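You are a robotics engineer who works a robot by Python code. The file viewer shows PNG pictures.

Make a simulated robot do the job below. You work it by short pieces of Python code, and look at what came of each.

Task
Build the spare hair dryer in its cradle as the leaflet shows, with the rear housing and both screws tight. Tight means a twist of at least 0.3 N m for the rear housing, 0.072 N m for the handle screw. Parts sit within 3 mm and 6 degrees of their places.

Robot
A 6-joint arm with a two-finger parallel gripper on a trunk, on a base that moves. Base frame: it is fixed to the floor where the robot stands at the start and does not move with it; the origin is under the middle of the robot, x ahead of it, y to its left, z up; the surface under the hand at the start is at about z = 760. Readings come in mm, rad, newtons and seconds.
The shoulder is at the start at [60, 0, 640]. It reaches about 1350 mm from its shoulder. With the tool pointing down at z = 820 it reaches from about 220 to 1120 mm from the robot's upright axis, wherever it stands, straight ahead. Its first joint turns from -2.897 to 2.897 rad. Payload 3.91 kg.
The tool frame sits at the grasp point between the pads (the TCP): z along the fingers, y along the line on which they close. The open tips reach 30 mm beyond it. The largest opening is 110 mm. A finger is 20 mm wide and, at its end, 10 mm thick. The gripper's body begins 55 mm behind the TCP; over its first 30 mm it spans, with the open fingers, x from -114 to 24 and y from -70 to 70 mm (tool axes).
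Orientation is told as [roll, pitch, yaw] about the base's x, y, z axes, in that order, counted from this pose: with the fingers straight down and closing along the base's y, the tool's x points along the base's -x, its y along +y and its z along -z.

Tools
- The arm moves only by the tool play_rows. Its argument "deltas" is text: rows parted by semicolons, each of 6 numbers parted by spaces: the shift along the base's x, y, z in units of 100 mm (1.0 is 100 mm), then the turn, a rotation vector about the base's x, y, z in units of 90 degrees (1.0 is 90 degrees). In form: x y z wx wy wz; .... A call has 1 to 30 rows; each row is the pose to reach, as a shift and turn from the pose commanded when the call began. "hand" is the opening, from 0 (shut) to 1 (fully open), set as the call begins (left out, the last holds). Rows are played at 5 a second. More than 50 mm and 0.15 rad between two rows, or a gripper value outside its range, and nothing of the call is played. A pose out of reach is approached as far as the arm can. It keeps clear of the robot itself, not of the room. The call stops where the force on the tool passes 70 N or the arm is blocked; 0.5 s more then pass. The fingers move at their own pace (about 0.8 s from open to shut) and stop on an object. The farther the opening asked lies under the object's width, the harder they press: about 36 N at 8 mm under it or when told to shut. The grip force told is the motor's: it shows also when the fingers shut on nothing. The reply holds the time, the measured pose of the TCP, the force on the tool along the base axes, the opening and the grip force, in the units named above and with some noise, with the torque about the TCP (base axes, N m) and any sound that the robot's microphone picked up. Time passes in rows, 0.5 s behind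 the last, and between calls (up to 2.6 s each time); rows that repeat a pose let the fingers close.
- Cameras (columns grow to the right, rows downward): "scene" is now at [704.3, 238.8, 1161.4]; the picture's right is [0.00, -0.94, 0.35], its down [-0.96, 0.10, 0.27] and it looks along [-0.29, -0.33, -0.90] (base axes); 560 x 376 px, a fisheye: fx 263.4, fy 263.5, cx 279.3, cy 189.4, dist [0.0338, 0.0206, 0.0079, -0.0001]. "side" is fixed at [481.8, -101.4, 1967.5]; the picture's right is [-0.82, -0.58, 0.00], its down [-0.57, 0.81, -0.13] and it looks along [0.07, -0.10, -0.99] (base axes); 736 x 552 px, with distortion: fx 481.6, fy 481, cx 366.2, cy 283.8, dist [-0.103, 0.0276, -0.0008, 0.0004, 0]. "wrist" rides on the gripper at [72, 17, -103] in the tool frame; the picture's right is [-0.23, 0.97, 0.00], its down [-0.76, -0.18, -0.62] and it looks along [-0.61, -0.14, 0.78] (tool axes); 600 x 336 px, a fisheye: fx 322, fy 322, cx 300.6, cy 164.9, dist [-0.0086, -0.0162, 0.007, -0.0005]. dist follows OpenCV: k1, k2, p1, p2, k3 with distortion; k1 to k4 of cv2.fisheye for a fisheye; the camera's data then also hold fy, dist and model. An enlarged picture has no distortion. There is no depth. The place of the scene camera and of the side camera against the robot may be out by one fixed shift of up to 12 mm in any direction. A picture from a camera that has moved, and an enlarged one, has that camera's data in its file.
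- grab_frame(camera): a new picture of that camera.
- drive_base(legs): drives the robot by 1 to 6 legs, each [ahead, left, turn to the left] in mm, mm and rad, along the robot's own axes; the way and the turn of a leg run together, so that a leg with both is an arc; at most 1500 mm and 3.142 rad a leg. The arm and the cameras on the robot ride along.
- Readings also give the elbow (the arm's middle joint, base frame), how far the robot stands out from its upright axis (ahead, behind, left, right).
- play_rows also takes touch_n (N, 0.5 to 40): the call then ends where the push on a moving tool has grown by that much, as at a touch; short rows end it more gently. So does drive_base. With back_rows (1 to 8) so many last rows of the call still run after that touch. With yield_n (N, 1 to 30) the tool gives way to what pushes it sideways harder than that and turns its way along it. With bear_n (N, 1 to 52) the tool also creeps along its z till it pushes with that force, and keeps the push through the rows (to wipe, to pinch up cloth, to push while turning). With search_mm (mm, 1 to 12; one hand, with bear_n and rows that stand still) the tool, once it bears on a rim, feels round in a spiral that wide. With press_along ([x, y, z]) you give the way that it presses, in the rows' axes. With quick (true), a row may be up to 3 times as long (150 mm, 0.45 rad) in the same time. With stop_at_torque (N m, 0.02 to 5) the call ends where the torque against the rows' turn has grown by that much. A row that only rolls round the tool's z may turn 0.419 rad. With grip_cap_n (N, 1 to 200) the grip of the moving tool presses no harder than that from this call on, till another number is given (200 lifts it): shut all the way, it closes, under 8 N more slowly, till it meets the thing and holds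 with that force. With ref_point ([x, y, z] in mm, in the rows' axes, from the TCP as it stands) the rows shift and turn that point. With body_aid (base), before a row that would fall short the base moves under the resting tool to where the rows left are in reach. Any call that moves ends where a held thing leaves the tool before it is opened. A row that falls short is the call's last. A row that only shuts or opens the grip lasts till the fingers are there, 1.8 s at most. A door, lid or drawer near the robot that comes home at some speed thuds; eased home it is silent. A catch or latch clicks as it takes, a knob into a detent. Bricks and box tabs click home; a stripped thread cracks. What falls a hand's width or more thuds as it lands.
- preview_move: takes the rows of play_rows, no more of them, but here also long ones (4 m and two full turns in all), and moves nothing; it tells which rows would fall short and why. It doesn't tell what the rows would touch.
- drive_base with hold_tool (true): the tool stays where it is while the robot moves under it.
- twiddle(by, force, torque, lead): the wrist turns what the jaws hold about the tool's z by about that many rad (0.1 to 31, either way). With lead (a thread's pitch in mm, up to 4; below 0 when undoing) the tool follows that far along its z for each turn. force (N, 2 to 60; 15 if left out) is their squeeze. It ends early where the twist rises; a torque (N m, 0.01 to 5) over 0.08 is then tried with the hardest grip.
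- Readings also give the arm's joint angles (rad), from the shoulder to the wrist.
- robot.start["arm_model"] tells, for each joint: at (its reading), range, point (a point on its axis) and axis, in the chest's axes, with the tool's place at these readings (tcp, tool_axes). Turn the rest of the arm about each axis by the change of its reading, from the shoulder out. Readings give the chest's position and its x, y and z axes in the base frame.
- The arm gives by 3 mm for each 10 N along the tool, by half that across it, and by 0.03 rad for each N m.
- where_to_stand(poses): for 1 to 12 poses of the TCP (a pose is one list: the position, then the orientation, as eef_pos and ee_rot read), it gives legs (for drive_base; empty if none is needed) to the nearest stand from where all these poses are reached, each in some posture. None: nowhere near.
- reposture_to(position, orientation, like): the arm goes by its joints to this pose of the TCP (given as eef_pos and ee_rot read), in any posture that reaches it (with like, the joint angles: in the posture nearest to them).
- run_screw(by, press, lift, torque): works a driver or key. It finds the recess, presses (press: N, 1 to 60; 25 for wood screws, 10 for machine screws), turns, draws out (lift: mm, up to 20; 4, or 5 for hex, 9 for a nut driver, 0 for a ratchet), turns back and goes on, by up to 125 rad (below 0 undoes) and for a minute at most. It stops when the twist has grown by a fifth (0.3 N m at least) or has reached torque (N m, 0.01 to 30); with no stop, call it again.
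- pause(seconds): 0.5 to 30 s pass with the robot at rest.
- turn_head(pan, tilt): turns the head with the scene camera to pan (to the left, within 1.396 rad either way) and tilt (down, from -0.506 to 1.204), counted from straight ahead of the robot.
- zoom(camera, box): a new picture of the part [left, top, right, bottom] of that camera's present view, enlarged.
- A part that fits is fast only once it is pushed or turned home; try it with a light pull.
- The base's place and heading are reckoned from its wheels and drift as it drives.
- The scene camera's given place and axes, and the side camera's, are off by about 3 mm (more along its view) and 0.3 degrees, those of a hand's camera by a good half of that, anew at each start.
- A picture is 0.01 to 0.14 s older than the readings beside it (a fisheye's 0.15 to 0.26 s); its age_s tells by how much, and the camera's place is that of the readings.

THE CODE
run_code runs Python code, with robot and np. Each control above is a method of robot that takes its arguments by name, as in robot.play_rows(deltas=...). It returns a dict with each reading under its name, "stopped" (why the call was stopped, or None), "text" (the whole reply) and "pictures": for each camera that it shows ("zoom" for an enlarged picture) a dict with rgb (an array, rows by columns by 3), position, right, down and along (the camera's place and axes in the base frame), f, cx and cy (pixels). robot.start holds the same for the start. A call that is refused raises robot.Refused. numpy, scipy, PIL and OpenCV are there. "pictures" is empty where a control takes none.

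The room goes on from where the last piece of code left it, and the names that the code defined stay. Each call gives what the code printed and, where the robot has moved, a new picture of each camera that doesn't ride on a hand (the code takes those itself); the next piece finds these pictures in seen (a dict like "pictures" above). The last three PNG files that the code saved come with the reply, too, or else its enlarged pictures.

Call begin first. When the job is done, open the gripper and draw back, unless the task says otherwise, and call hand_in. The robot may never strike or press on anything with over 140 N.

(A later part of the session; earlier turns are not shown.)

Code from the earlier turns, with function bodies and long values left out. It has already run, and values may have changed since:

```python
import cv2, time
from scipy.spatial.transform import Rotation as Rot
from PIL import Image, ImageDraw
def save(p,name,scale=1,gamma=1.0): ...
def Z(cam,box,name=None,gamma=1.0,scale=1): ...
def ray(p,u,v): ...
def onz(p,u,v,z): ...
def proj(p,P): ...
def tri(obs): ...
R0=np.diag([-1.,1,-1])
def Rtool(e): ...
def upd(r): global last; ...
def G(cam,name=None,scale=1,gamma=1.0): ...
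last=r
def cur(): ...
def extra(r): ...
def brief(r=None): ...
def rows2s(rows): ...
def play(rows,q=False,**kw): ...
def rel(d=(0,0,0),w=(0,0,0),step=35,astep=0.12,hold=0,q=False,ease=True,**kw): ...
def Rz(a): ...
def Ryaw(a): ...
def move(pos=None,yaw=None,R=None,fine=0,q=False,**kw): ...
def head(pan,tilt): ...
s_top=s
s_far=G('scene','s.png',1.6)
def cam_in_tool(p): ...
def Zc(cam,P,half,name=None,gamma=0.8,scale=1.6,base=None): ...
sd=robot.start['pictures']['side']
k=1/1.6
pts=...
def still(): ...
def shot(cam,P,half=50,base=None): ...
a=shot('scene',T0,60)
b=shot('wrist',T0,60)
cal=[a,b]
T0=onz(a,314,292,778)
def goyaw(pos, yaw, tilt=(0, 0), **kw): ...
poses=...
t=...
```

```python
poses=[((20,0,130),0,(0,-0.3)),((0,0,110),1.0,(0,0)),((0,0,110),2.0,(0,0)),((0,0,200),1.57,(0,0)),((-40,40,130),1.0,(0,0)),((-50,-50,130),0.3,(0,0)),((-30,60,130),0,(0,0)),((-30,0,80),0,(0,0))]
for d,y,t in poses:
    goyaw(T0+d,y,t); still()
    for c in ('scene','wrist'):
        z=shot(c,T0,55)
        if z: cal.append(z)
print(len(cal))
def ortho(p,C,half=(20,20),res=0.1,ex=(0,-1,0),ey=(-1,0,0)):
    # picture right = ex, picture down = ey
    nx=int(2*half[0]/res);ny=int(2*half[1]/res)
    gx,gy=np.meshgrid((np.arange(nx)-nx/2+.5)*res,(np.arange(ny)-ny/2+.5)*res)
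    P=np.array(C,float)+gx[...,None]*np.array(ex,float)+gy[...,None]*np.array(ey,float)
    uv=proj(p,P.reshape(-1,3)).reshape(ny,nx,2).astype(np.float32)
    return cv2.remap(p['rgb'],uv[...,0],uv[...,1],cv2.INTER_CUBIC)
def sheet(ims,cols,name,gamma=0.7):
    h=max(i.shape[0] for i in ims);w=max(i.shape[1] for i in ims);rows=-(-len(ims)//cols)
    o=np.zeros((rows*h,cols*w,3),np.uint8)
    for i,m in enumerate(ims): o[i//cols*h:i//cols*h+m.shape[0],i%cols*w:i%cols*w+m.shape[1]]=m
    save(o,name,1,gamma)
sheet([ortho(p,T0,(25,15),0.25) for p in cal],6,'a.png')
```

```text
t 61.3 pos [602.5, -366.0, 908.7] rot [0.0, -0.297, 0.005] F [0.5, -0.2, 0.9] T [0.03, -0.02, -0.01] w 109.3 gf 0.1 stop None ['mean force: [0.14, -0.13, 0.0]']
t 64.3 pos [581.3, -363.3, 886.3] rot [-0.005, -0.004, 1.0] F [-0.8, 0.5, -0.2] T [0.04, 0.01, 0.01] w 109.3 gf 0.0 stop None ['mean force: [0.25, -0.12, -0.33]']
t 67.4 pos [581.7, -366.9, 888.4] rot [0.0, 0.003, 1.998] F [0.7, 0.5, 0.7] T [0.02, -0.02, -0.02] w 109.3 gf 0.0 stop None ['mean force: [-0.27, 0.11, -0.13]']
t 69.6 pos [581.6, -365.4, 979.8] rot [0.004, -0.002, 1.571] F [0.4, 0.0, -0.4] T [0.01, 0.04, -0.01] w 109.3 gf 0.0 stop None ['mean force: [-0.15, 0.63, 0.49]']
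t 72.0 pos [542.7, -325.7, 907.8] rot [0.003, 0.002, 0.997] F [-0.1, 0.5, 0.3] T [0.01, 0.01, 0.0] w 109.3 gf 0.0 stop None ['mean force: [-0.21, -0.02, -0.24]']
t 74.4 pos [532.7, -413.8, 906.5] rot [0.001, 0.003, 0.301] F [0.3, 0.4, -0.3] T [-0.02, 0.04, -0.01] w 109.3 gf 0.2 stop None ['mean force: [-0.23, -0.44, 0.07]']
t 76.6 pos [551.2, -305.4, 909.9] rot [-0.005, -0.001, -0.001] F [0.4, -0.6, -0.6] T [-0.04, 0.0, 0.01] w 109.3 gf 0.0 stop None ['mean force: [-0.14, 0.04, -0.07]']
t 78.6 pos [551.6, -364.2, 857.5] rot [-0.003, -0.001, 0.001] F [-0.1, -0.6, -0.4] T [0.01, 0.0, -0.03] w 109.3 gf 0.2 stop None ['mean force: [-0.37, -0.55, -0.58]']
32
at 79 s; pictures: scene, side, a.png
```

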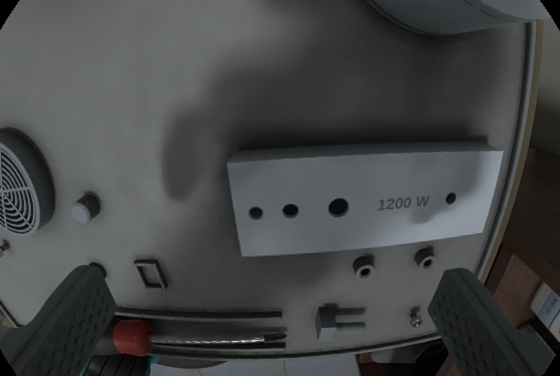

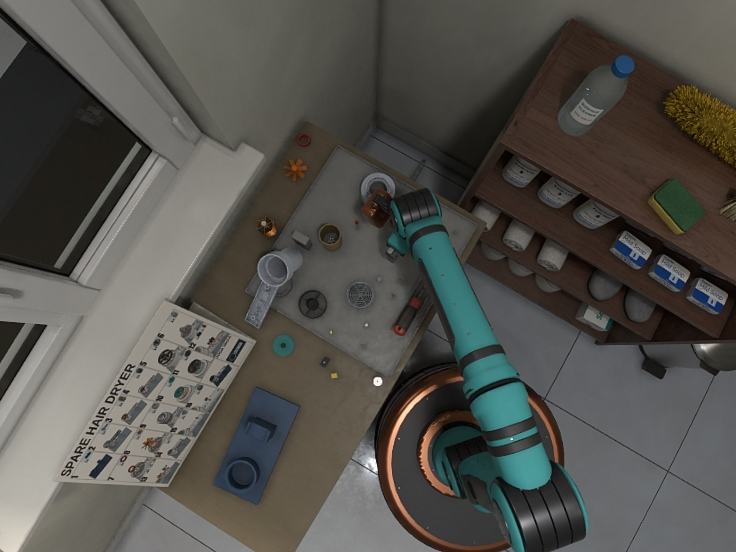

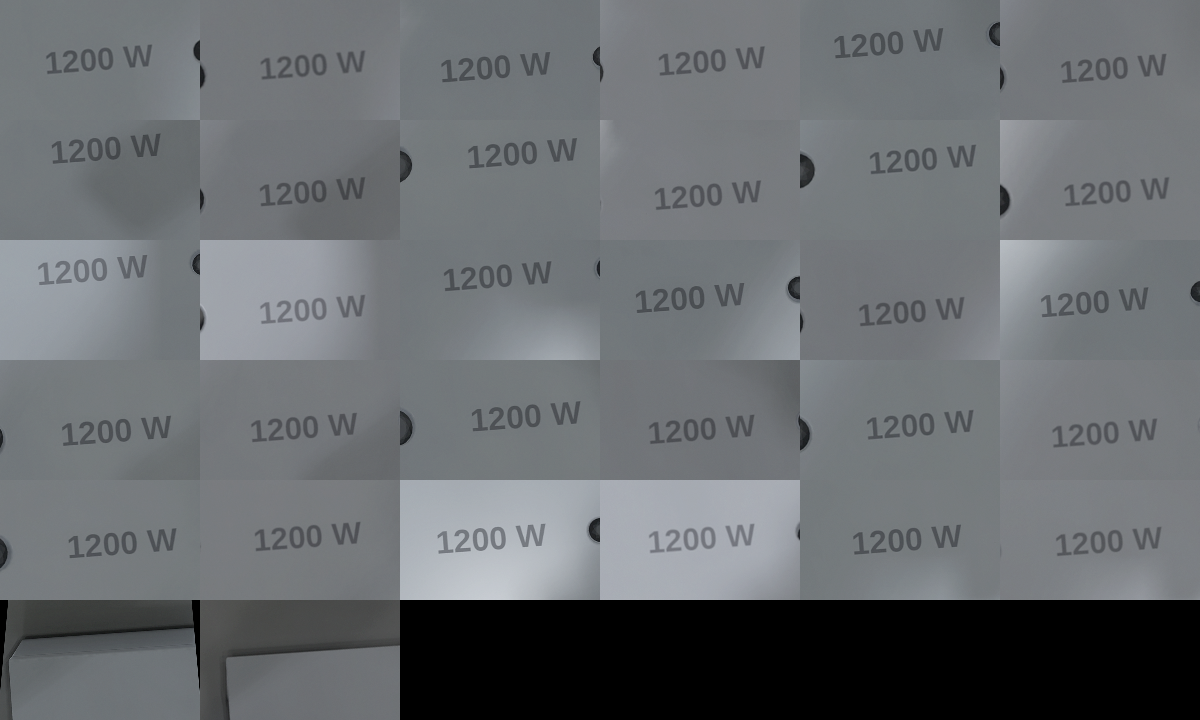

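```python
print(last['robot x, y, heading'])
move([None,None,1000],q=True)
move([400,-150,1100],yaw=0,hold=2)
move([330,100,1150],yaw=0,hold=2)
sd2=G('side')
a_=robot.start['pictures']['side']['rgb'][110:410,230:500];b_=sd2['rgb'][110:410,230:500]
save(np.hstack([a_,b_]),'a.png',2.2,0.8)
```

```text
[0.8, 2.4, -0.0]
t 84.3 pos [401.2, -147.1, 1098.4] rot [0.001, 0.005, 0.0] F [0.5, -0.1, -0.2] T [0.0, 0.05, -0.01] w 109.3 gf 0.1 stop None ['mean force: [-0.27, -0.05, -0.03]']
t 87.5 pos [329.0, 97.1, 1151.8] rot [0.004, -0.003, 0.001] F [0.6, -0.4, 0.4] T [0.03, 0.01, -0.01] w 109.3 gf 0.2 stop None ['mean force: [-0.35, 0.23, -0.12]']
at 88 s; pictures: scene, side, a.png
```

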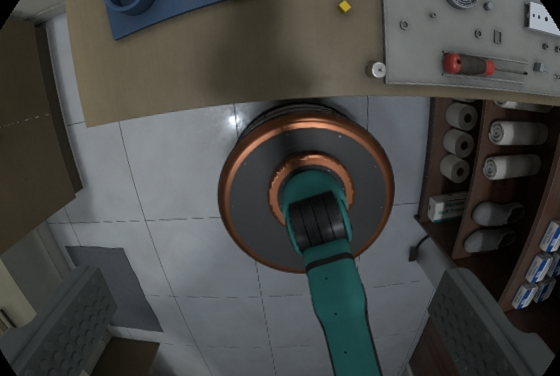

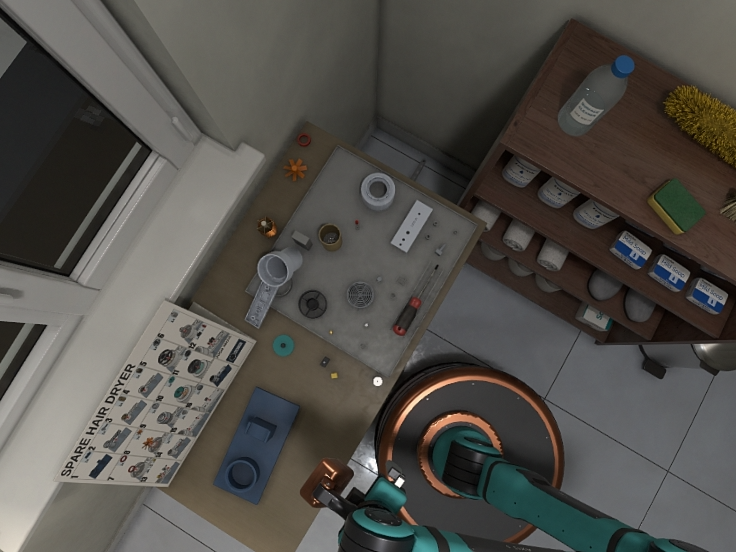

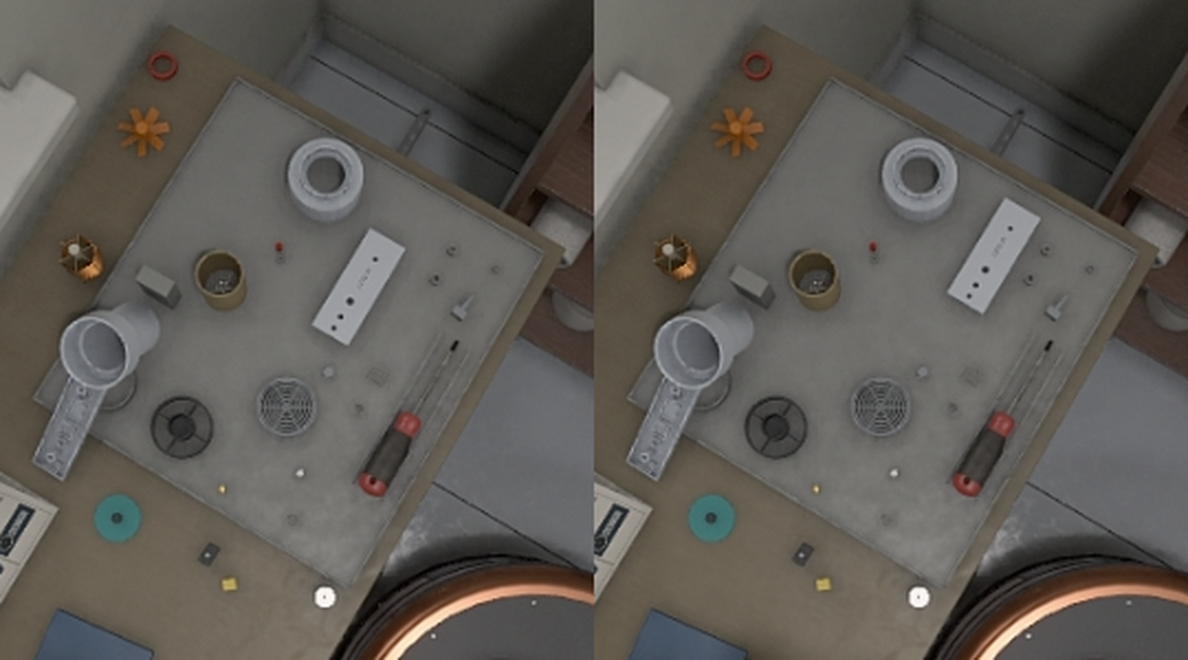

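```python
from scipy.optimize import least_squares
from scipy import ndimage as ndi
calv=cal[:30]
def hp(im):
    g=np.log(im.astype(np.float32).mean(2)+5); return (cv2.GaussianBlur(g,(0,0),1.2)-cv2.GaussianBlur(g,(0,0),10)).astype(np.float32)
res=0.1
ref_full=ortho(calv[2],T0,(26,17),res)
refc=onz(calv[2],*proj(calv[2],T0),778)
# template around the text in view 2
g=hp(ref_full); m=(g<-0.08); m[:,:60]=0;m[:,-90:]=0
ys,xs=np.nonzero(m); x0,x1,y0,y1=xs.min()-15,xs.max()+15,ys.min()-15,ys.max()+15
tpl=g[y0:y1,x0:x1]; print(tpl.shape)
obs=[]
tp=np.array([[20,tpl.shape[0]/2],[tpl.shape[1]-20,tpl.shape[0]/2]])
for i,p in enumerate(calv):
    g=hp(ortho(p,T0,(26,17),res))
    cc=cv2.matchTemplate(g,tpl,cv2.TM_CCOEFF_NORMED); _,mx,_,loc=cv2.minMaxLoc(cc)
    W=np.array([[1,0,loc[0]],[0,1,loc[1]]],np.float32)
    e,W=cv2.findTransformECC(tpl,g,W,cv2.MOTION_AFFINE,(3,200,1e-7),None,1)
    q=tp@W[:,:2].T+W[:,2]
    P=[T0+np.array([-(y-g.shape[0]/2+.5)*res,-(x-g.shape[1]/2+.5)*res,0]) for x,y in q]
    obs.append((p,proj(p,P),e))
print(np.round([o[2] for o in obs],2))
def corr(p,par):
    Rc=np.c_[p['right'],p['down'],p['along']]; u,_,vt=np.linalg.svd(Rc);Rc=u@vt
    q=dict(p); q['position']=np.array(p['position'])+Rc@par[:3]+par[6:9]
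    R2=Rc@Rot.from_rotvec(par[3:6]).as_matrix(); q['right'],q['down'],q['along']=R2.T
    return q
def unpack(x): return {'scene':np.r_[x[0:3],x[3:6]/100,x[12:15]],'wrist':np.r_[x[6:9],x[9:12]/100,0,0,0]},x[15:21].reshape(2,3)
def resid(x):
    C,X=unpack(x);o=[]
    for p,uv,e in obs:
        q=corr(p,C[p['cam']]); d=(X.mean(0)-q['position'])@q['along']
        o+=list(((proj(q,X)-uv)*d/q['f']).ravel())
    o+=list(x[:12]*0.01)+list(x[12:15]*0.005)
    return np.array(o)
xi=np.r_[np.zeros(15),T0+[0,10,0],T0-[0,10,0]]
so=least_squares(resid,xi); C,X=unpack(so.x); print(C,X,sep='\n'); rr=so.fun[:-15].reshape(-1,4); print(rr.std()); print(np.c_[rr[:,:2],rr[:,2:]-rr[:,:2]].round(2))
print(np.sqrt(np.diag(np.linalg.inv(so.jac.T@so.jac)))*rr.std()*1.4)
```

```text
(105, 302)
[1.   0.98 1.   1.   1.   0.99 1.   1.   1.   1.   1.   0.99 1.   0.99 1.   1.   0.99 1.   1.   1.   1.   1.   1.   0.99 1.   0.99 1.   0.99 1.
 0.99]
{'scene': array([ 2.83,  1.09, -2.63,  0.  ,  0.  , -0.  , -4.49, -0.15, -1.82]), 'wrist': array([ 2.07,  1.25, -2.54, -0.  , -0.01, -0.  ,  0.  ,  0.  ,  0.  ])}
[[ 579.69 -354.86  786.09]
 [ 579.7  -379.67  786.1 ]]
0.41348207757007793
[[-0.04 -0.02  0.02  0.06]
 [ 1.29 -0.16  0.01  0.05]
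 [-0.07 -0.17  0.01  0.04]
 [ 0.11 -0.46  0.11  0.05]
 [ 0.04  0.    0.05 -0.01]
 [-0.04  0.53  0.12 -0.02]
 [ 0.13 -0.06  0.04 -0.03]
 [-0.29  0.7   0.09 -0.08]
 [ 0.09 -0.09 -0.02 -0.03]
 [ 0.22  0.09 -0.12  0.01]
 [ 0.04  0.04 -0.01 -0.04]
 [-0.87  0.3  -0.06 -0.07]
 [ 0.05  0.04  0.06 -0.01]
 [ 0.56 -0.84  0.04  0.15]
 [ 0.03  0.09  0.04 -0.04]
 [-0.03 -0.02  0.05  0.02]
 [ 0.36  0.57  0.02 -0.02]
 [-0.04 -0.04  0.05  0.04]
 [-0.06 -0.19 -0.03  0.03]
 [-0.7   0.41 -0.09  0.14]
 [-0.28  0.75 -0.03 -0.03]
 [ 0.36 -0.2  -0.06 -0.09]
 [ 0.06 -0.07 -0.05  0.03]
 [-0.36 -0.13 -0.15 -0.  ]
 [ 0.04 -0.17 -0.03  0.07]
 [ 0.75 -1.1   0.03  0.05]
 [ 0.06 -0.11 -0.01  0.06]
 [-0.24 -0.24 -0.04 -0.  ]
 [-0.08 -0.07  0.    0.05]
 [-1.2   0.44  0.2  -0.01]]
[0.5  0.82 0.67 0.31 0.29 0.25 0.75 0.96 1.03 0.26 0.32 0.3  0.17 0.17 1.66 0.14 0.15 1.33 0.16 0.16 1.33]
at 88 s; pictures: none, as the robot has not moved
```

```python
for cam in ('scene','wrist'):
    print(cam);Rs=None
    for p in cal:
        if p['cam']!=cam: continue
        P,Rt=p['tcp']; q=corr(p,C[cam]); Rc=Rt.T@np.c_[q['right'],q['down'],q['along']]
        if Rs is None: Rs=Rc
        print(Rt.T@(q['position']-P),(Rot.from_matrix(Rc@Rs.T).as_rotvec()*1000).round(1),P, round(np.arctan2(-Rt[1,0],-Rt[0,0]),2))
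```

```text
scene
[-61.07  -3.29 -27.58] [0. 0. 0.] [ 563.4 -330.5 1000.2] 0.0
[-61.77  -3.2  -28.58] [-0.   0.1  0. ] [ 580.3 -365.2  887. ] 0.0
[-64.79  -6.9  -27.55] [ 1.  -1.9 -0.9] [ 581.5 -365.1  888.4] -1.2
[-69.11  -5.64 -27.53] [ 0.7 -1.5 -3.3] [ 581.6 -365.6  888. ] -2.3
[-71.01  -3.63 -28.05] [-0.1  0.2 -2.3] [ 583.2 -365.6  887.6] -3.1
[-70.34  -2.18 -27.49] [ 1.8 -0.9 -2.4] [ 581.7 -363.2  999.8] -3.1
[-67.17  -6.45 -28.03] [ 1.2 -1.9  1.2] [ 550.6 -345.2  906.7] -1.58
[-65.69  -7.84 -28.69] [ 0.8 -1.8 -1.6] [ 582.9 -384.4  906.8] -1.57
[-63.61  -4.96 -26.32] [ 4.4 -1.2 -1.7] [ 561.4 -365.4  909.1] -0.52
[-60.53  -2.98 -28.77] [ 2.2 -1.  -1.2] [ 602.3 -366.   908.9] 0.0
[-62.71   0.57 -28.39] [ 1.  -0.6 -2.1] [ 581.5 -363.4  886.3] 1.0
[-67.88   1.31 -28.13] [ 1.4 -1.3 -1.3] [ 581.8 -365.1  887.6] 2.0
[-65.51   1.68 -27.38] [ 2.2 -0.3 -0.7] [ 581.5 -365.3  979.8] 1.58
[-63.83   0.7  -27.12] [ 1.6  0.9 -1.9] [ 542.7 -325.8  907.9] 1.0
[-61.21  -1.17 -28.97] [ 3.1 -1.5 -2.8] [ 532.7 -413.7  906.3] 0.3
[-60.71  -3.32 -27.46] [ 0.6 -2.4  0.2] [ 551.2 -305.6  909.8] 0.0
[-61.11  -3.42 -27.46] [ 0.5 -2.2  0. ] [ 551.6 -364.2  857.7] 0.0
wrist
[  72.86   17.77 -104.91] [0. 0. 0.] [ 563.4 -330.5 1000.2] 0.0
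[  72.16   18.16 -107.21] [ 0.4 -0.3  1.3] [ 580.3 -365.2  887. ] 0.0
[  72.29   18.47 -104.22] [ 0.9 -2.5 -0.5] [ 581.5 -365.1  888.4] -1.2
[  72.45   18.79 -104.82] [-0.6 -1.6 -3. ] [ 581.6 -365.6  888. ] -2.3
[  71.71   17.79 -106.78] [-0.1  0.9 -2.9] [ 583.2 -365.6  887.6] -3.1
[  72.52   20.89 -105.3 ] [ 0.2 -1.  -2.3] [ 581.7 -363.2  999.8] -3.1
[  71.36   19.18 -105.18] [ 0.8 -1.6  1. ] [ 550.6 -345.2  906.7] -1.58
[  72.65   18.25 -104.94] [ 5.  -0.3 -1.3] [ 561.4 -365.4  909.1] -0.52
[  73.89   18.88 -106.05] [ 0.2 -1.2 -1.9] [ 581.5 -363.4  886.3] 1.0
[  73.31   18.74 -105.44] [ 1.  -3.7 -2.1] [ 581.8 -365.1  887.6] 2.0
[  73.24   19.47 -104.54] [ 0.1 -2.2 -0.3] [ 581.5 -365.3  979.8] 1.58
[  71.58   17.79 -105.63] [ 1.8 -0.4 -1.9] [ 542.7 -325.8  907.9] 1.0
[  73.83   19.49 -106.85] [ 3.3 -3.8 -3. ] [ 532.7 -413.7  906.3] 0.3
[  73.69   20.02 -105.39] [-0.1 -2.7  0.6] [ 551.2 -305.6  909.8] 0.0
[  73.2    18.12 -104.69] [ 0.2 -3.   0.1] [ 551.6 -364.2  857.7] 0.0
at 88 s; pictures: none, as the robot has not moved
```

```python
def Rof(p):
    Rc=np.c_[p['right'],p['down'],p['along']]; u,_,vt=np.linalg.svd(Rc); return u@vt
def setpose(p,pos,R):
    q=dict(p); q['position']=pos; q['right'],q['down'],q['along']=R.T; return q
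def fit(getbase,cams,shift=False,show=False):
    O=[(p,uv,getbase(i,p)) for i,(p,uv,e) in enumerate(obs) if p['cam'] in cams]
    init={}
    for p,uv,(P,R) in O:
        init.setdefault(p['cam'],(R.T@(p['position']-P),R.T@Rof(p)))
    def pose(x,p,P,R):
        k=cams.index(p['cam'])*6; t0,R1=init[p['cam']]
        s=x[-3:]*(1 if (shift and p['cam']=='scene') else 0)
        return setpose(p,P+R@(t0+x[k:k+3])+s,R@R1@Rot.from_rotvec(x[k+3:k+6]/100).as_matrix())
    def f(x):
        X=x[-9:-3].reshape(2,3);o=[]
        for p,uv,(P,R) in O:
            q=pose(x,p,P,R); d=(X.mean(0)-q['position'])@q['along']; o+=list(((proj(q,X)-uv)*d/q['f']).ravel())
        return np.r_[o,x[:-9]*0.005,x[-3:]*0.005]
    so=least_squares(f,np.r_[np.zeros(6*len(cams)),T0+[0,10,0],T0-[0,10,0],0,0,0]); rr=so.fun[:len(O)*4].reshape(-1,4)
    print(cams,'rms',rr.std().round(3),'par',so.x[:-9],'X',so.x[-9:-3].reshape(2,3).mean(0),'len',np.linalg.norm(so.x[-9:-6]-so.x[-6:-3]).round(2),'shift',so.x[-3:])
    if show: print(rr[:,:2].T)
    return so,init
own=lambda i,p:(np.array(p['position']),Rof(p))
tcp=lambda i,p:p['tcp']
def viasc(i,p):
    while obs[i][0]['cam']!='scene': i-=1
    q=obs[i][0]; return np.array(q['position']),Rof(q)
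for nm,g in (('own',own),('tcp',tcp),('scene',viasc)):
    print(nm)
    for c in (['scene'],['wrist']): fit(g,c,show=True)
    fit(g,['scene','wrist']);fit(g,['scene','wrist'],True)
```

```text
own
['scene'] rms 0.157 par [ 2.81  1.11 -2.64  0.24  0.28 -0.22] X [ 584.19 -367.12  787.95] len 24.79 shift [0. 0. 0.]
[[-0.03 -0.07  0.06  0.15  0.08  0.03  0.08  0.04  0.   -0.05 -0.08 -0.31  0.03  0.02  0.06 -0.06]
 [ 0.02 -0.14  0.01 -0.08 -0.11  0.01  0.03  0.08 -0.01 -0.02 -0.17  0.74 -0.07 -0.14 -0.09 -0.04]]
['wrist'] rms 0.581 par [ 2.11  1.22 -2.54 -0.37 -0.95 -0.18] X [ 579.69 -367.27  786.04] len 24.83 shift [0. 0. 0.]
[[ 1.31  0.11 -0.02 -0.28  0.21 -0.89  0.6   0.4  -0.72  0.32 -0.4   0.74 -0.24 -1.16]
 [-0.13 -0.44  0.52  0.67  0.05  0.27 -0.86  0.57  0.42 -0.21 -0.13 -1.06 -0.25  0.47]]
['scene', 'wrist'] rms 1.436 par [ 4.2   4.23 -2.08  1.13 -0.53  0.24  1.28  4.88 -8.3  -0.49  0.06 -2.31] X [ 582.07 -367.14  790.96] len 24.63 shift [0. 0. 0.]
['scene', 'wrist'] rms 0.413 par [ 2.83  1.09 -2.63  0.24  0.27 -0.2   2.07  1.25 -2.54 -0.37 -0.93 -0.21] X [ 579.7  -367.27  786.09] len 24.81 shift [-4.49 -0.15 -1.82]
tcp
['scene'] rms 0.395 par [-0.72 -2.55 -4.59  0.12  0.4  -0.59] X [ 584.22 -366.89  789.78] len 24.74 shift [0. 0. 0.]
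[[-0.04 -0.38 -0.28 -0.1   0.93 -0.12 -0.74  0.32  0.8  -0.2   0.13 -0.16  0.35  0.13 -0.53 -0.06]
 [ 0.44  0.06 -0.35 -0.17 -0.25 -0.14 -0.1   0.12 -0.54 -0.39  0.63  0.54 -0.08 -0.56  0.07  0.56]]
['wrist'] rms 0.371 par [-1.26  0.45 -3.07  0.26  0.11 -0.17] X [ 579.88 -366.8   784.66] len 24.84 shift [0. 0. 0.]
[[-0.07  0.2   0.22  0.14 -0.68  0.13  0.85 -0.66 -0.32  0.17 -0.41  0.17  0.38  0.  ]
 [-0.23  0.27 -0.01 -0.16  0.68  0.22 -0.06  0.31 -0.52 -0.21  0.02  0.26  0.03 -0.67]]
['scene', 'wrist'] rms 1.396 par [  1.9   -3.85  -4.47   0.84  -0.37  -0.18  -0.64  -0.29 -11.46   0.21   1.11  -2.28] X [ 582.21 -366.82  791.52] len 24.63 shift [0. 0. 0.]
['scene', 'wrist'] rms 0.384 par [-0.76 -2.57 -4.56  0.1   0.39 -0.57 -1.3   0.42 -3.08  0.27  0.13 -0.2 ] X [ 579.89 -366.8   784.75] len 24.79 shift [-4.34  0.1  -4.96]
scene
['scene'] rms 0.157 par [ 2.81  1.11 -2.64  0.24  0.28 -0.22] X [ 584.19 -367.12  787.95] len 24.79 shift [0. 0. 0.]
[[-0.03 -0.07  0.06  0.15  0.08  0.03  0.08  0.04  0.   -0.05 -0.08 -0.31  0.03  0.02  0.06 -0.06]
 [ 0.02 -0.14  0.01 -0.08 -0.11  0.01  0.03  0.08 -0.01 -0.02 -0.17  0.74 -0.07 -0.14 -0.09 -0.04]]
['wrist'] rms 0.125 par [-0.6   0.48 -1.1  -0.17  0.11 -0.3 ] X [ 579.93 -366.9   784.13] len 24.77 shift [0. 0. 0.]
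[[ 0.04  0.05 -0.07 -0.13 -0.06 -0.03 -0.07  0.03  0.04  0.16 -0.04  0.02 -0.02  0.06]
 [-0.04  0.06  0.    0.08  0.11 -0.09 -0.03  0.03  0.03 -0.47  0.03  0.07  0.15  0.03]]
['scene', 'wrist'] rms 1.32 par [ 4.03  3.74 -1.69  1.04 -0.44  0.13 -0.07  4.45 -7.94 -0.26  1.   -2.25] X [ 582.2  -366.98  790.17] len 24.62 shift [0. 0. 0.]
['scene', 'wrist'] rms 0.143 par [ 2.81  1.12 -2.64  0.24  0.29 -0.22 -0.61  0.49 -1.1  -0.17  0.11 -0.3 ] X [ 579.93 -366.9   784.12] len 24.78 shift [-4.25  0.21 -3.84]
at 88 s; pictures: none, as the robot has not moved
```

```python
sc=[p for p in cal if p['cam']=='scene']
# tool in the (reported) scene camera frame, mean over readings
Ht=np.mean([Rof(p).T@(p['tcp'][0]-p['position']) for p in sc],0)
HR=Rot.from_matrix([Rof(p).T@p['tcp'][1] for p in sc]).mean().as_matrix()
print('tool in cam',Ht, np.std([Rof(p).T@(p['tcp'][0]-p['position']) for p in sc],0))
M={'Ht':Ht,'HR':HR}
def toolfrom(p):
    R=Rof(p); return np.array(p['position'])+R@M['Ht'],R@M['HR']
for i,p in enumerate(cal):
    if p['cam']=='scene': T=toolfrom(p)
    p['T']=T
w0=[p for p in cal if p['cam']=='wrist']
W0t=np.mean([p['T'][1].T@(p['position']-p['T'][0]) for p in w0],0); W0R=Rot.from_matrix([p['T'][1].T@Rof(p) for p in w0]).mean().as_matrix()
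def truecam(p,x=None):
    x=M['x'] if x is None else x
    if p['cam']=='scene':
        if 'raw' not in p: p['raw']=(np.array(p['position']),Rof(p))
        P,R=p['raw']; return setpose(p,P+R@x[0:3]+x[12:15],R@Rot.from_rotvec(x[3:6]/100).as_matrix())
    P,R=p['T']; return setpose(p,P+R@(W0t+x[6:9]),R@W0R@Rot.from_rotvec(x[9:12]/100).as_matrix())
def f(x):
    X=x[15:21].reshape(2,3);o=[]
    for p,uv,e in obs:
        q=truecam(p,x); d=(X.mean(0)-q['position'])@q['along']; o+=list(((proj(q,X)-uv)*d/q['f']).ravel())
    return np.r_[o,x[:12]*0.005,x[12:15]*0.002]
so=least_squares(f,np.r_[np.zeros(15),T0+[0,10,0],T0-[0,10,0]],loss='soft_l1',f_scale=0.1); M['x']=so.x[:15]; print(so.x,np.median(abs(so.fun)))
base_s=None
def pose():
    global base_s
    base_s=G('scene'); base_s['cam']='scene'; base_s['T']=toolfrom(base_s); return base_s['T']
wb=G('wrist'); wb['cam']='wrist'
def full(cam,T=None):
    if T is None: T=pose()
    p=base_s if cam=='scene' else G('wrist')
    p['cam']=cam;p['T']=T; return truecam(p)
def view(cam,P,half=50,T=None):
    "calibrated enlarged picture about the point P"
    if T is None: T=pose()
    b=base_s if cam=='scene' else dict(wb,T=T)
    q=truecam(b); H,W=b['rgb'].shape[:2]; c=proj(q,P); half=int(min(half,H//2))
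    if not(-half<c[0]<W+half and -half<c[1]<H+half): return None
    x0=int(round(min(max(0,c[0]-half),W-2*half)));y0=int(round(min(max(0,c[1]-half),H-2*half)))
    z=robot.zoom(camera=cam,box=[x0,y0,x0+2*half,y0+2*half])['pictures']['zoom']; z['cam']=cam;z['T']=T
    return truecam(z)
move([400,0,1150],yaw=0,hold=2)
def pads():
    T=pose();P,R=T;o=[]
    for cam in ('scene','wrist'):
        for sg in (-1,1):
            c=P+R@[0,sg*55,15]; v=view(cam,c,60,T); o.append((v,sg))
    return o
def padim(v,sg,res=0.1):
    v=truecam(v);P,R=v['T']; return ortho(v,P+R@[0,sg*55,12],(15,22),res,R[:,0],R[:,2])
pd=[pads()]
sheet([padim(*a) for a in pd[0]],4,'a.png',0.6)
```

```text
tool in cam [ 0.   49.09 51.45] [0.42 0.47 0.52]
[   2.85    0.86   -2.6     0.14    0.28   -0.21   -0.37   -0.21   -0.79   -0.04    0.07   -0.31   -4.27    0.22   -3.83  579.91 -354.56  784.07
  579.97 -379.35  784.07] 0.024481649056044667
t 89.4 pos [400.2, 1.1, 1151.1] rot [-0.001, 0.001, 0.0] F [-0.5, 0.0, 0.7] T [0.01, -0.01, 0.0] w 109.3 gf 0.0 stop None ['mean force: [0.28, -0.07, 0.03]']
at 89 s; pictures: scene, side, a.png
```

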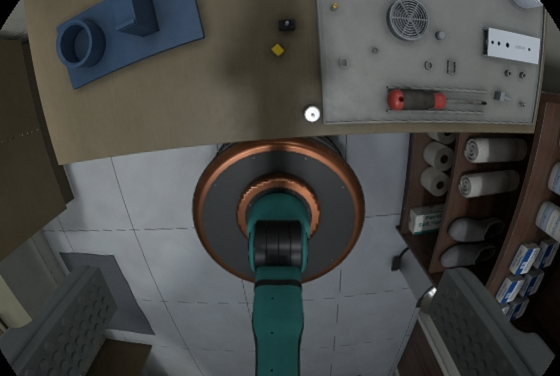

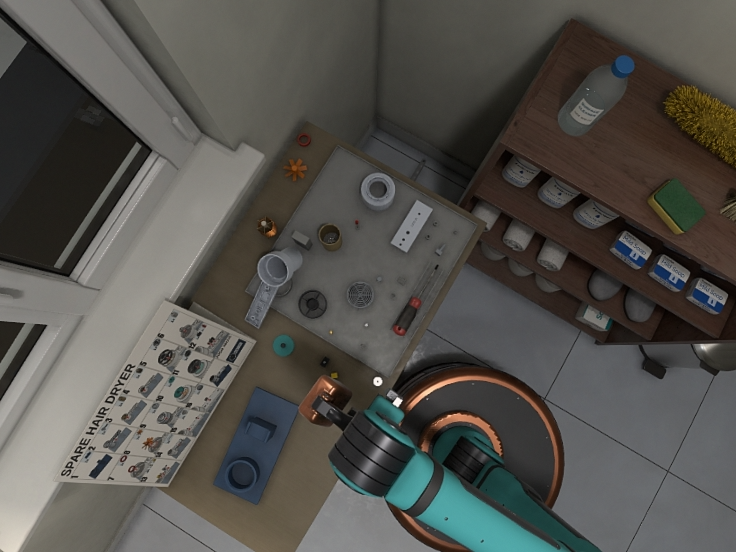

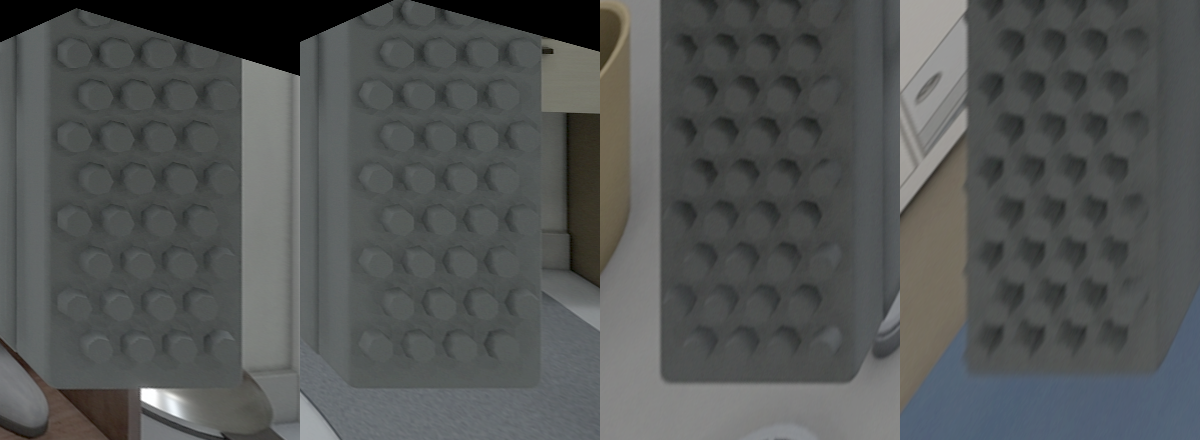

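```python
def rays(p,uv):
    uv=np.atleast_2d(uv); x=(uv[:,0]-p['cx'])/p['f'];y=(uv[:,1]-p['cy'])/p['f']
    return x[:,None]*p['right']+y[:,None]*p['down']+p['along']
def samp(p,P,sig=0.8):
    key='_s%g'%sig
    if key not in p: p[key]=cv2.GaussianBlur(np.sqrt(p['rgb'].astype(np.float32)+4),(0,0),sig)
    sh=P.shape[:-1]; uv=proj(p,P.reshape(-1,3)).reshape(*sh,2).astype(np.float32)
    H,W=p['rgb'].shape[:2]
    ok=(uv[...,0]>1)&(uv[...,0]<W-2)&(uv[...,1]>1)&(uv[...,1]<H-2)
    return cv2.remap(p[key],uv[...,0],uv[...,1],cv2.INTER_LINEAR),ok,uv
def edgepts(p,base,nrm,w,sign=0,thr=0.02):
    t=np.linspace(-w,w,41); P=base[:,None,:]+t[None,:,None]*nrm[:,None,:]
    I,ok,uv=samp(p,P); g=np.gradient(I,axis=1)
    m=np.linalg.norm(g,axis=2) if sign==0 else np.maximum(0,sign*g.sum(2))/1.73
    m=m*np.exp(-(t/w)**2*0.5)[None]; k=m.argmax(1); out=[];wt=[]
    for i,j in enumerate(k):
        if not ok[i].all() or j in(0,40): continue
        a,b,c=m[i,j-1:j+2]; dl=0.5*(a-c)/(a-2*b+c-1e-9)
        st=b/max(np.linalg.norm(uv[i,j+1]-uv[i,j-1])/2,1e-3)
        if st<thr: continue
        out.append(uv[i,j]+dl*(uv[i,j+1]-uv[i,j-1])/2);wt.append(min(st,0.3)**.5)
    return np.array(out).reshape(-1,2),np.array(wt)
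def fitc(views,c,r,ws=(2,1,0.6,0.4),fixz=False,fixr=False,sign=0,arc=None,q=False,Rf=None):
    "circle in a level plane (or in the xy plane of frame Rf)"
    Rf=np.eye(3) if Rf is None else Rf
    x=np.r_[c,r].astype(float); x0=x.copy(); a=np.linspace(0,2*np.pi,120,endpoint=False); n=np.c_[np.cos(a),np.sin(a),0*a]@Rf.T; nz=Rf[:,2]
    views=[v for v in views if v is not None]
    for w in ws:
        D=[]
        for p in views:
            k=np.ones(len(a),bool)
            if arc is not None:
                d=p['position']-x[:3]; d=d-nz*(d@nz); d/=np.linalg.norm(d); cs=n@d
                k={'near':cs>-0.1,'far':cs<0.1}[arc] if isinstance(arc,str) else arc(p,x[:3]+x[3]*n,n)
            uv,wt=edgepts(p,x[:3]+x[3]*n[k],n[k],w,sign)
            if len(uv): D.append((p['position'],rays(p,uv),wt))
        def f(y):
            o=[]
            for P,d,wt in D:
                X=P+d*(((y[:3]-P)@nz)/(d@nz))[:,None]; o.append((np.linalg.norm(X-y[:3],axis=1)-y[3])*wt/0.4)
            return np.r_[np.concatenate(o),((y[:3]-x0[:3])@nz)*(100 if fixz else 0.01),(y[3]-x0[3])*(100 if fixr else 0.01)]
        so=least_squares(f,x,loss='cauchy',f_scale=w/5); x=so.x
    e=np.abs(so.fun[:-2])
    if not q: print('circle',x.round(2),'n',len(e),'inl',(e<0.15).mean().round(2),'med',np.median(e).round(3))
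    return x
def circ(c,r=None,Rf=None,n=48):
    if r is None: r=c[3]
    a=np.linspace(0,2*np.pi,n+1); return np.array(c[:3],float)+r*np.c_[np.cos(a),np.sin(a),0*a]@(np.eye(3) if Rf is None else Rf).T
def draw(p,curves=(),scale=1.0,gamma=0.7,dots=True):
    a=(255*(p['rgb']/255.)**gamma).astype(np.uint8); im=Image.fromarray(a); 
    S=int(600*scale); k=S/im.width; im=im.resize((S,int(im.height*k)),Image.LANCZOS); d=ImageDraw.Draw(im)
    cols=[(255,255,0),(0,255,255),(255,0,255),(0,255,0),(255,128,0)]
    for i,c in enumerate(curves):
        uv=(np.atleast_2d(proj(p,c))+.5)*k-.5
        if dots or len(uv)==1:
            for u,v in uv: d.ellipse([u-1,v-1,u+1,v+1],fill=cols[i%5])
        else: d.line([tuple(x) for x in uv],fill=cols[i%5])
    return np.array(im)
def show(views,curves=(),name='a.png',cols=2,scale=1.0,gamma=0.7,dots=True):
    sheet([draw(v,curves,scale,gamma,dots) for v in views if v is not None],cols,name,1.0)
def both(P,hs=60,hw=None):
    T=pose(); return [view('scene',P,hs,T),view('wrist',P,hw or hs,T)]
def px(v,u,w_,scale=1.0):
    k=600*scale/v['rgb'].shape[1]; return (v,(u+.5)/k-.5,(w_+.5)/k-.5)
print(onz(sd,242,474,800),onz(sd,260,430,830))
move([540,300,980],yaw=0,hold=2)
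cr1=both([570,300,800],130,110)
show(cr1)
```

```text
[545.92 318.59 800.  ] [569.9  201.09 830.  ]
t 93.2 pos [540.4, 299.6, 980.3] rot [-0.001, 0.001, 0.002] F [0.2, -0.2, 0.3] T [-0.01, 0.0, 0.04] w 109.3 gf 0.1 stop None ['mean force: [0.23, 0.19, -0.14]']
at 93 s; pictures: scene, side, a.png
```

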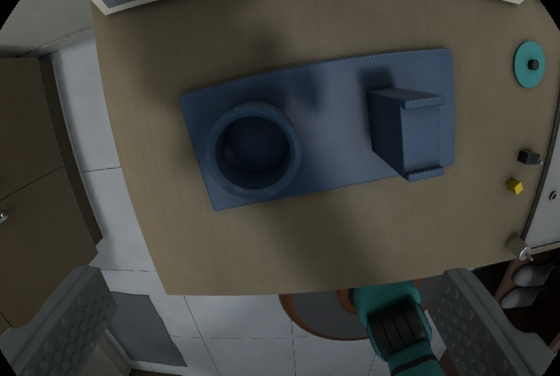

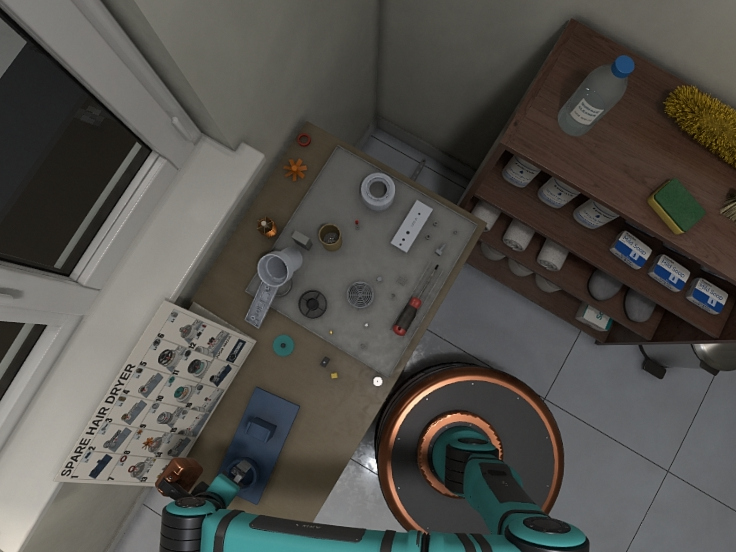

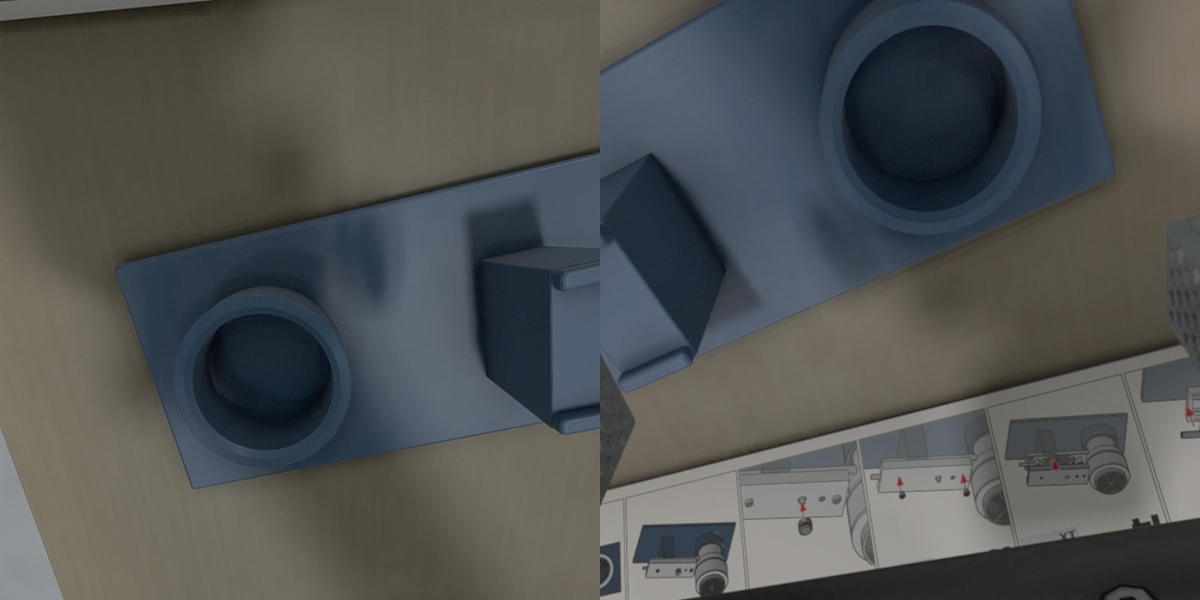

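```python
c0,_=tri([px(cr1[0],261,381),px(cr1[1],330,118)]);print(c0,_)
r0=np.linalg.norm(onz(*px(cr1[0],192,381),c0[2])-c0);print(r0)
cr2=both(c0,70,70)
move([540,215,950],yaw=0,hold=2)
cr3=both([565,205,835],70,70)
cr4=both(c0,70,70)
ring=fitc(cr1+cr2+cr4,c0,r0)
show(cr3+cr4,[circ(ring)])
```

```text
[544.15 318.71 800.21] [0.42, 0.42]
31.162651641160053
t 94.6 pos [539.8, 213.9, 948.2] rot [-0.001, 0.001, 0.002] F [0.2, -0.3, 0.5] T [0.05, 0.01, 0.0] w 109.3 gf 0.2 stop None ['mean force: [0.16, -0.12, -0.04]']
circle [544.25 317.52 807.48  30.29] n 686 inl 0.7 med 0.076
at 95 s; pictures: scene, side, a.png
```

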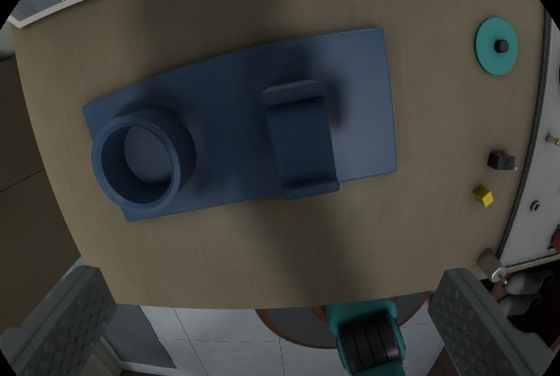

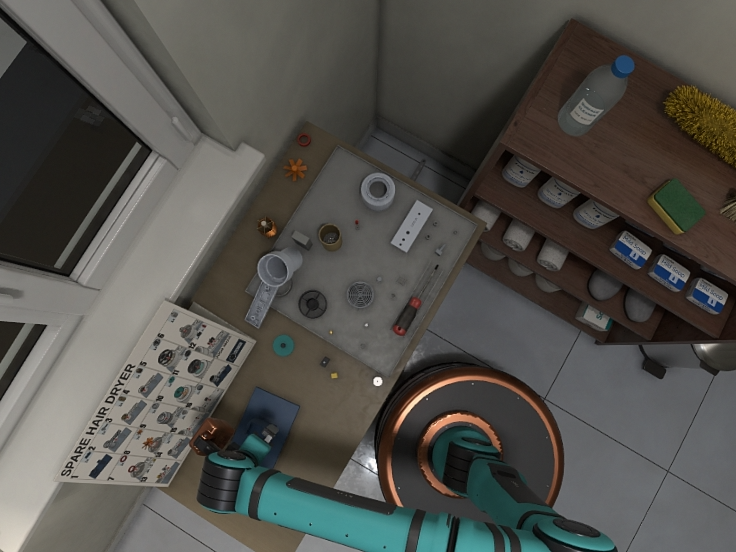

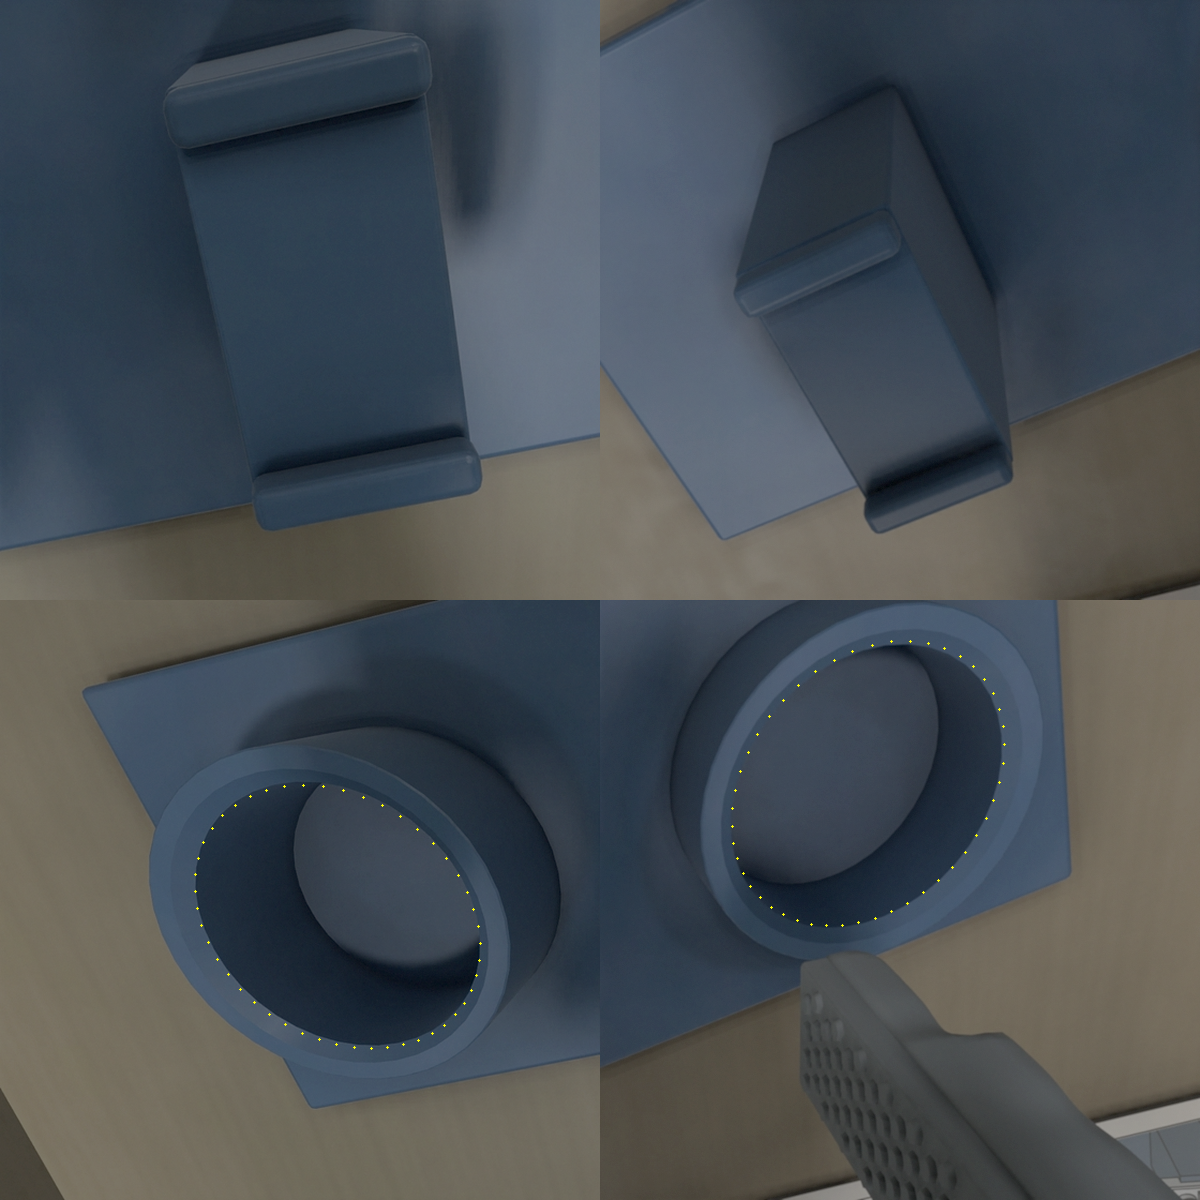

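```python
A,_=tri([px(cr4[0],83,90),px(cr4[1],471,274),px(cr1[0],116,267),px(cr1[1],515,175)]);print('far left',A,_)
B=onz(*px(cr3[1],123,539),A[2]);print('far right',B, 'dir',np.degrees(np.arctan2(*(B-A)[1::-1])))
Cn,_=tri([px(cr4[0],313,507),px(cr1[0],192,488)]);print('near left',Cn,_)
for nm,a_,b_ in [('near rail +y',(262,512),(292,228)),('near rail -y',(474,472),(145,298)),('far rail +y',(176,122),(405,470)),('far rail -y',(422,68),(275,518))]:
    print(nm,*tri([px(cr3[0],*a_),px(cr3[1],*b_)]))
def grid(p,C,half,res,ex=(0,-1,0),ey=(-1,0,0),step=5,gamma=0.65):
    a=ortho(p,C,half,res,ex,ey); a=(255*(a/255.)**gamma).astype(np.uint8); im=Image.fromarray(a); d=ImageDraw.Draw(im); H,W=a.shape[:2]
    for i in np.arange(-(half[0]//step),half[0]//step+1):
        for j in np.arange(-(half[1]//step),half[1]//step+1):
            u=W/2+i*step/res-.5;v=H/2+j*step/res-.5; s=4 if i==0 and j==0 else 1
            d.line([u-s,v,u+s,v],fill=(255,255,0));d.line([u,v-s,u,v+s],fill=(255,255,0))
    return np.array(im)
```

```text
far left [590.14 387.79 770.31] [0.35, 0.25, 0.48, 0.22]
far right [644.96 135.18 770.31] dir -77.75377651295685
near left [473.1  364.1  768.78] [0.48, 0.48]
near rail +y [542.21 209.12 848.54] [0.07, 0.07]
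near rail -y [548.31 181.73 849.07] [0.09, 0.09]
far rail +y [591.25 219.19 850.27] [0.16, 0.16]
far rail -y [596.96 192.29 849.19] [0.18, 0.18]
at 95 s; pictures: none, as the robot has not moved
```

```python
CR=np.radians(-77.75); uh=np.array([np.cos(CR),np.sin(CR),0]); vh=np.array([-np.sin(CR),np.cos(CR),0])
move([None,None,1020],q=True)
goyaw([700,-110,1010],0)
h1=both([755,-118,880],90,75)
h2=both([735,-20,845],90,75)
show(h1+h2)
```

```text
t 99.8 pos [699.6, -110.6, 1009.7] rot [-0.003, -0.006, 0.001] F [0.5, 0.6, 0.6] T [-0.06, 0.03, -0.03] w 109.3 gf 0.1 stop None ['mean force: [0.03, 0.12, 0.19]']
at 100 s; pictures: scene, side, a.png
```

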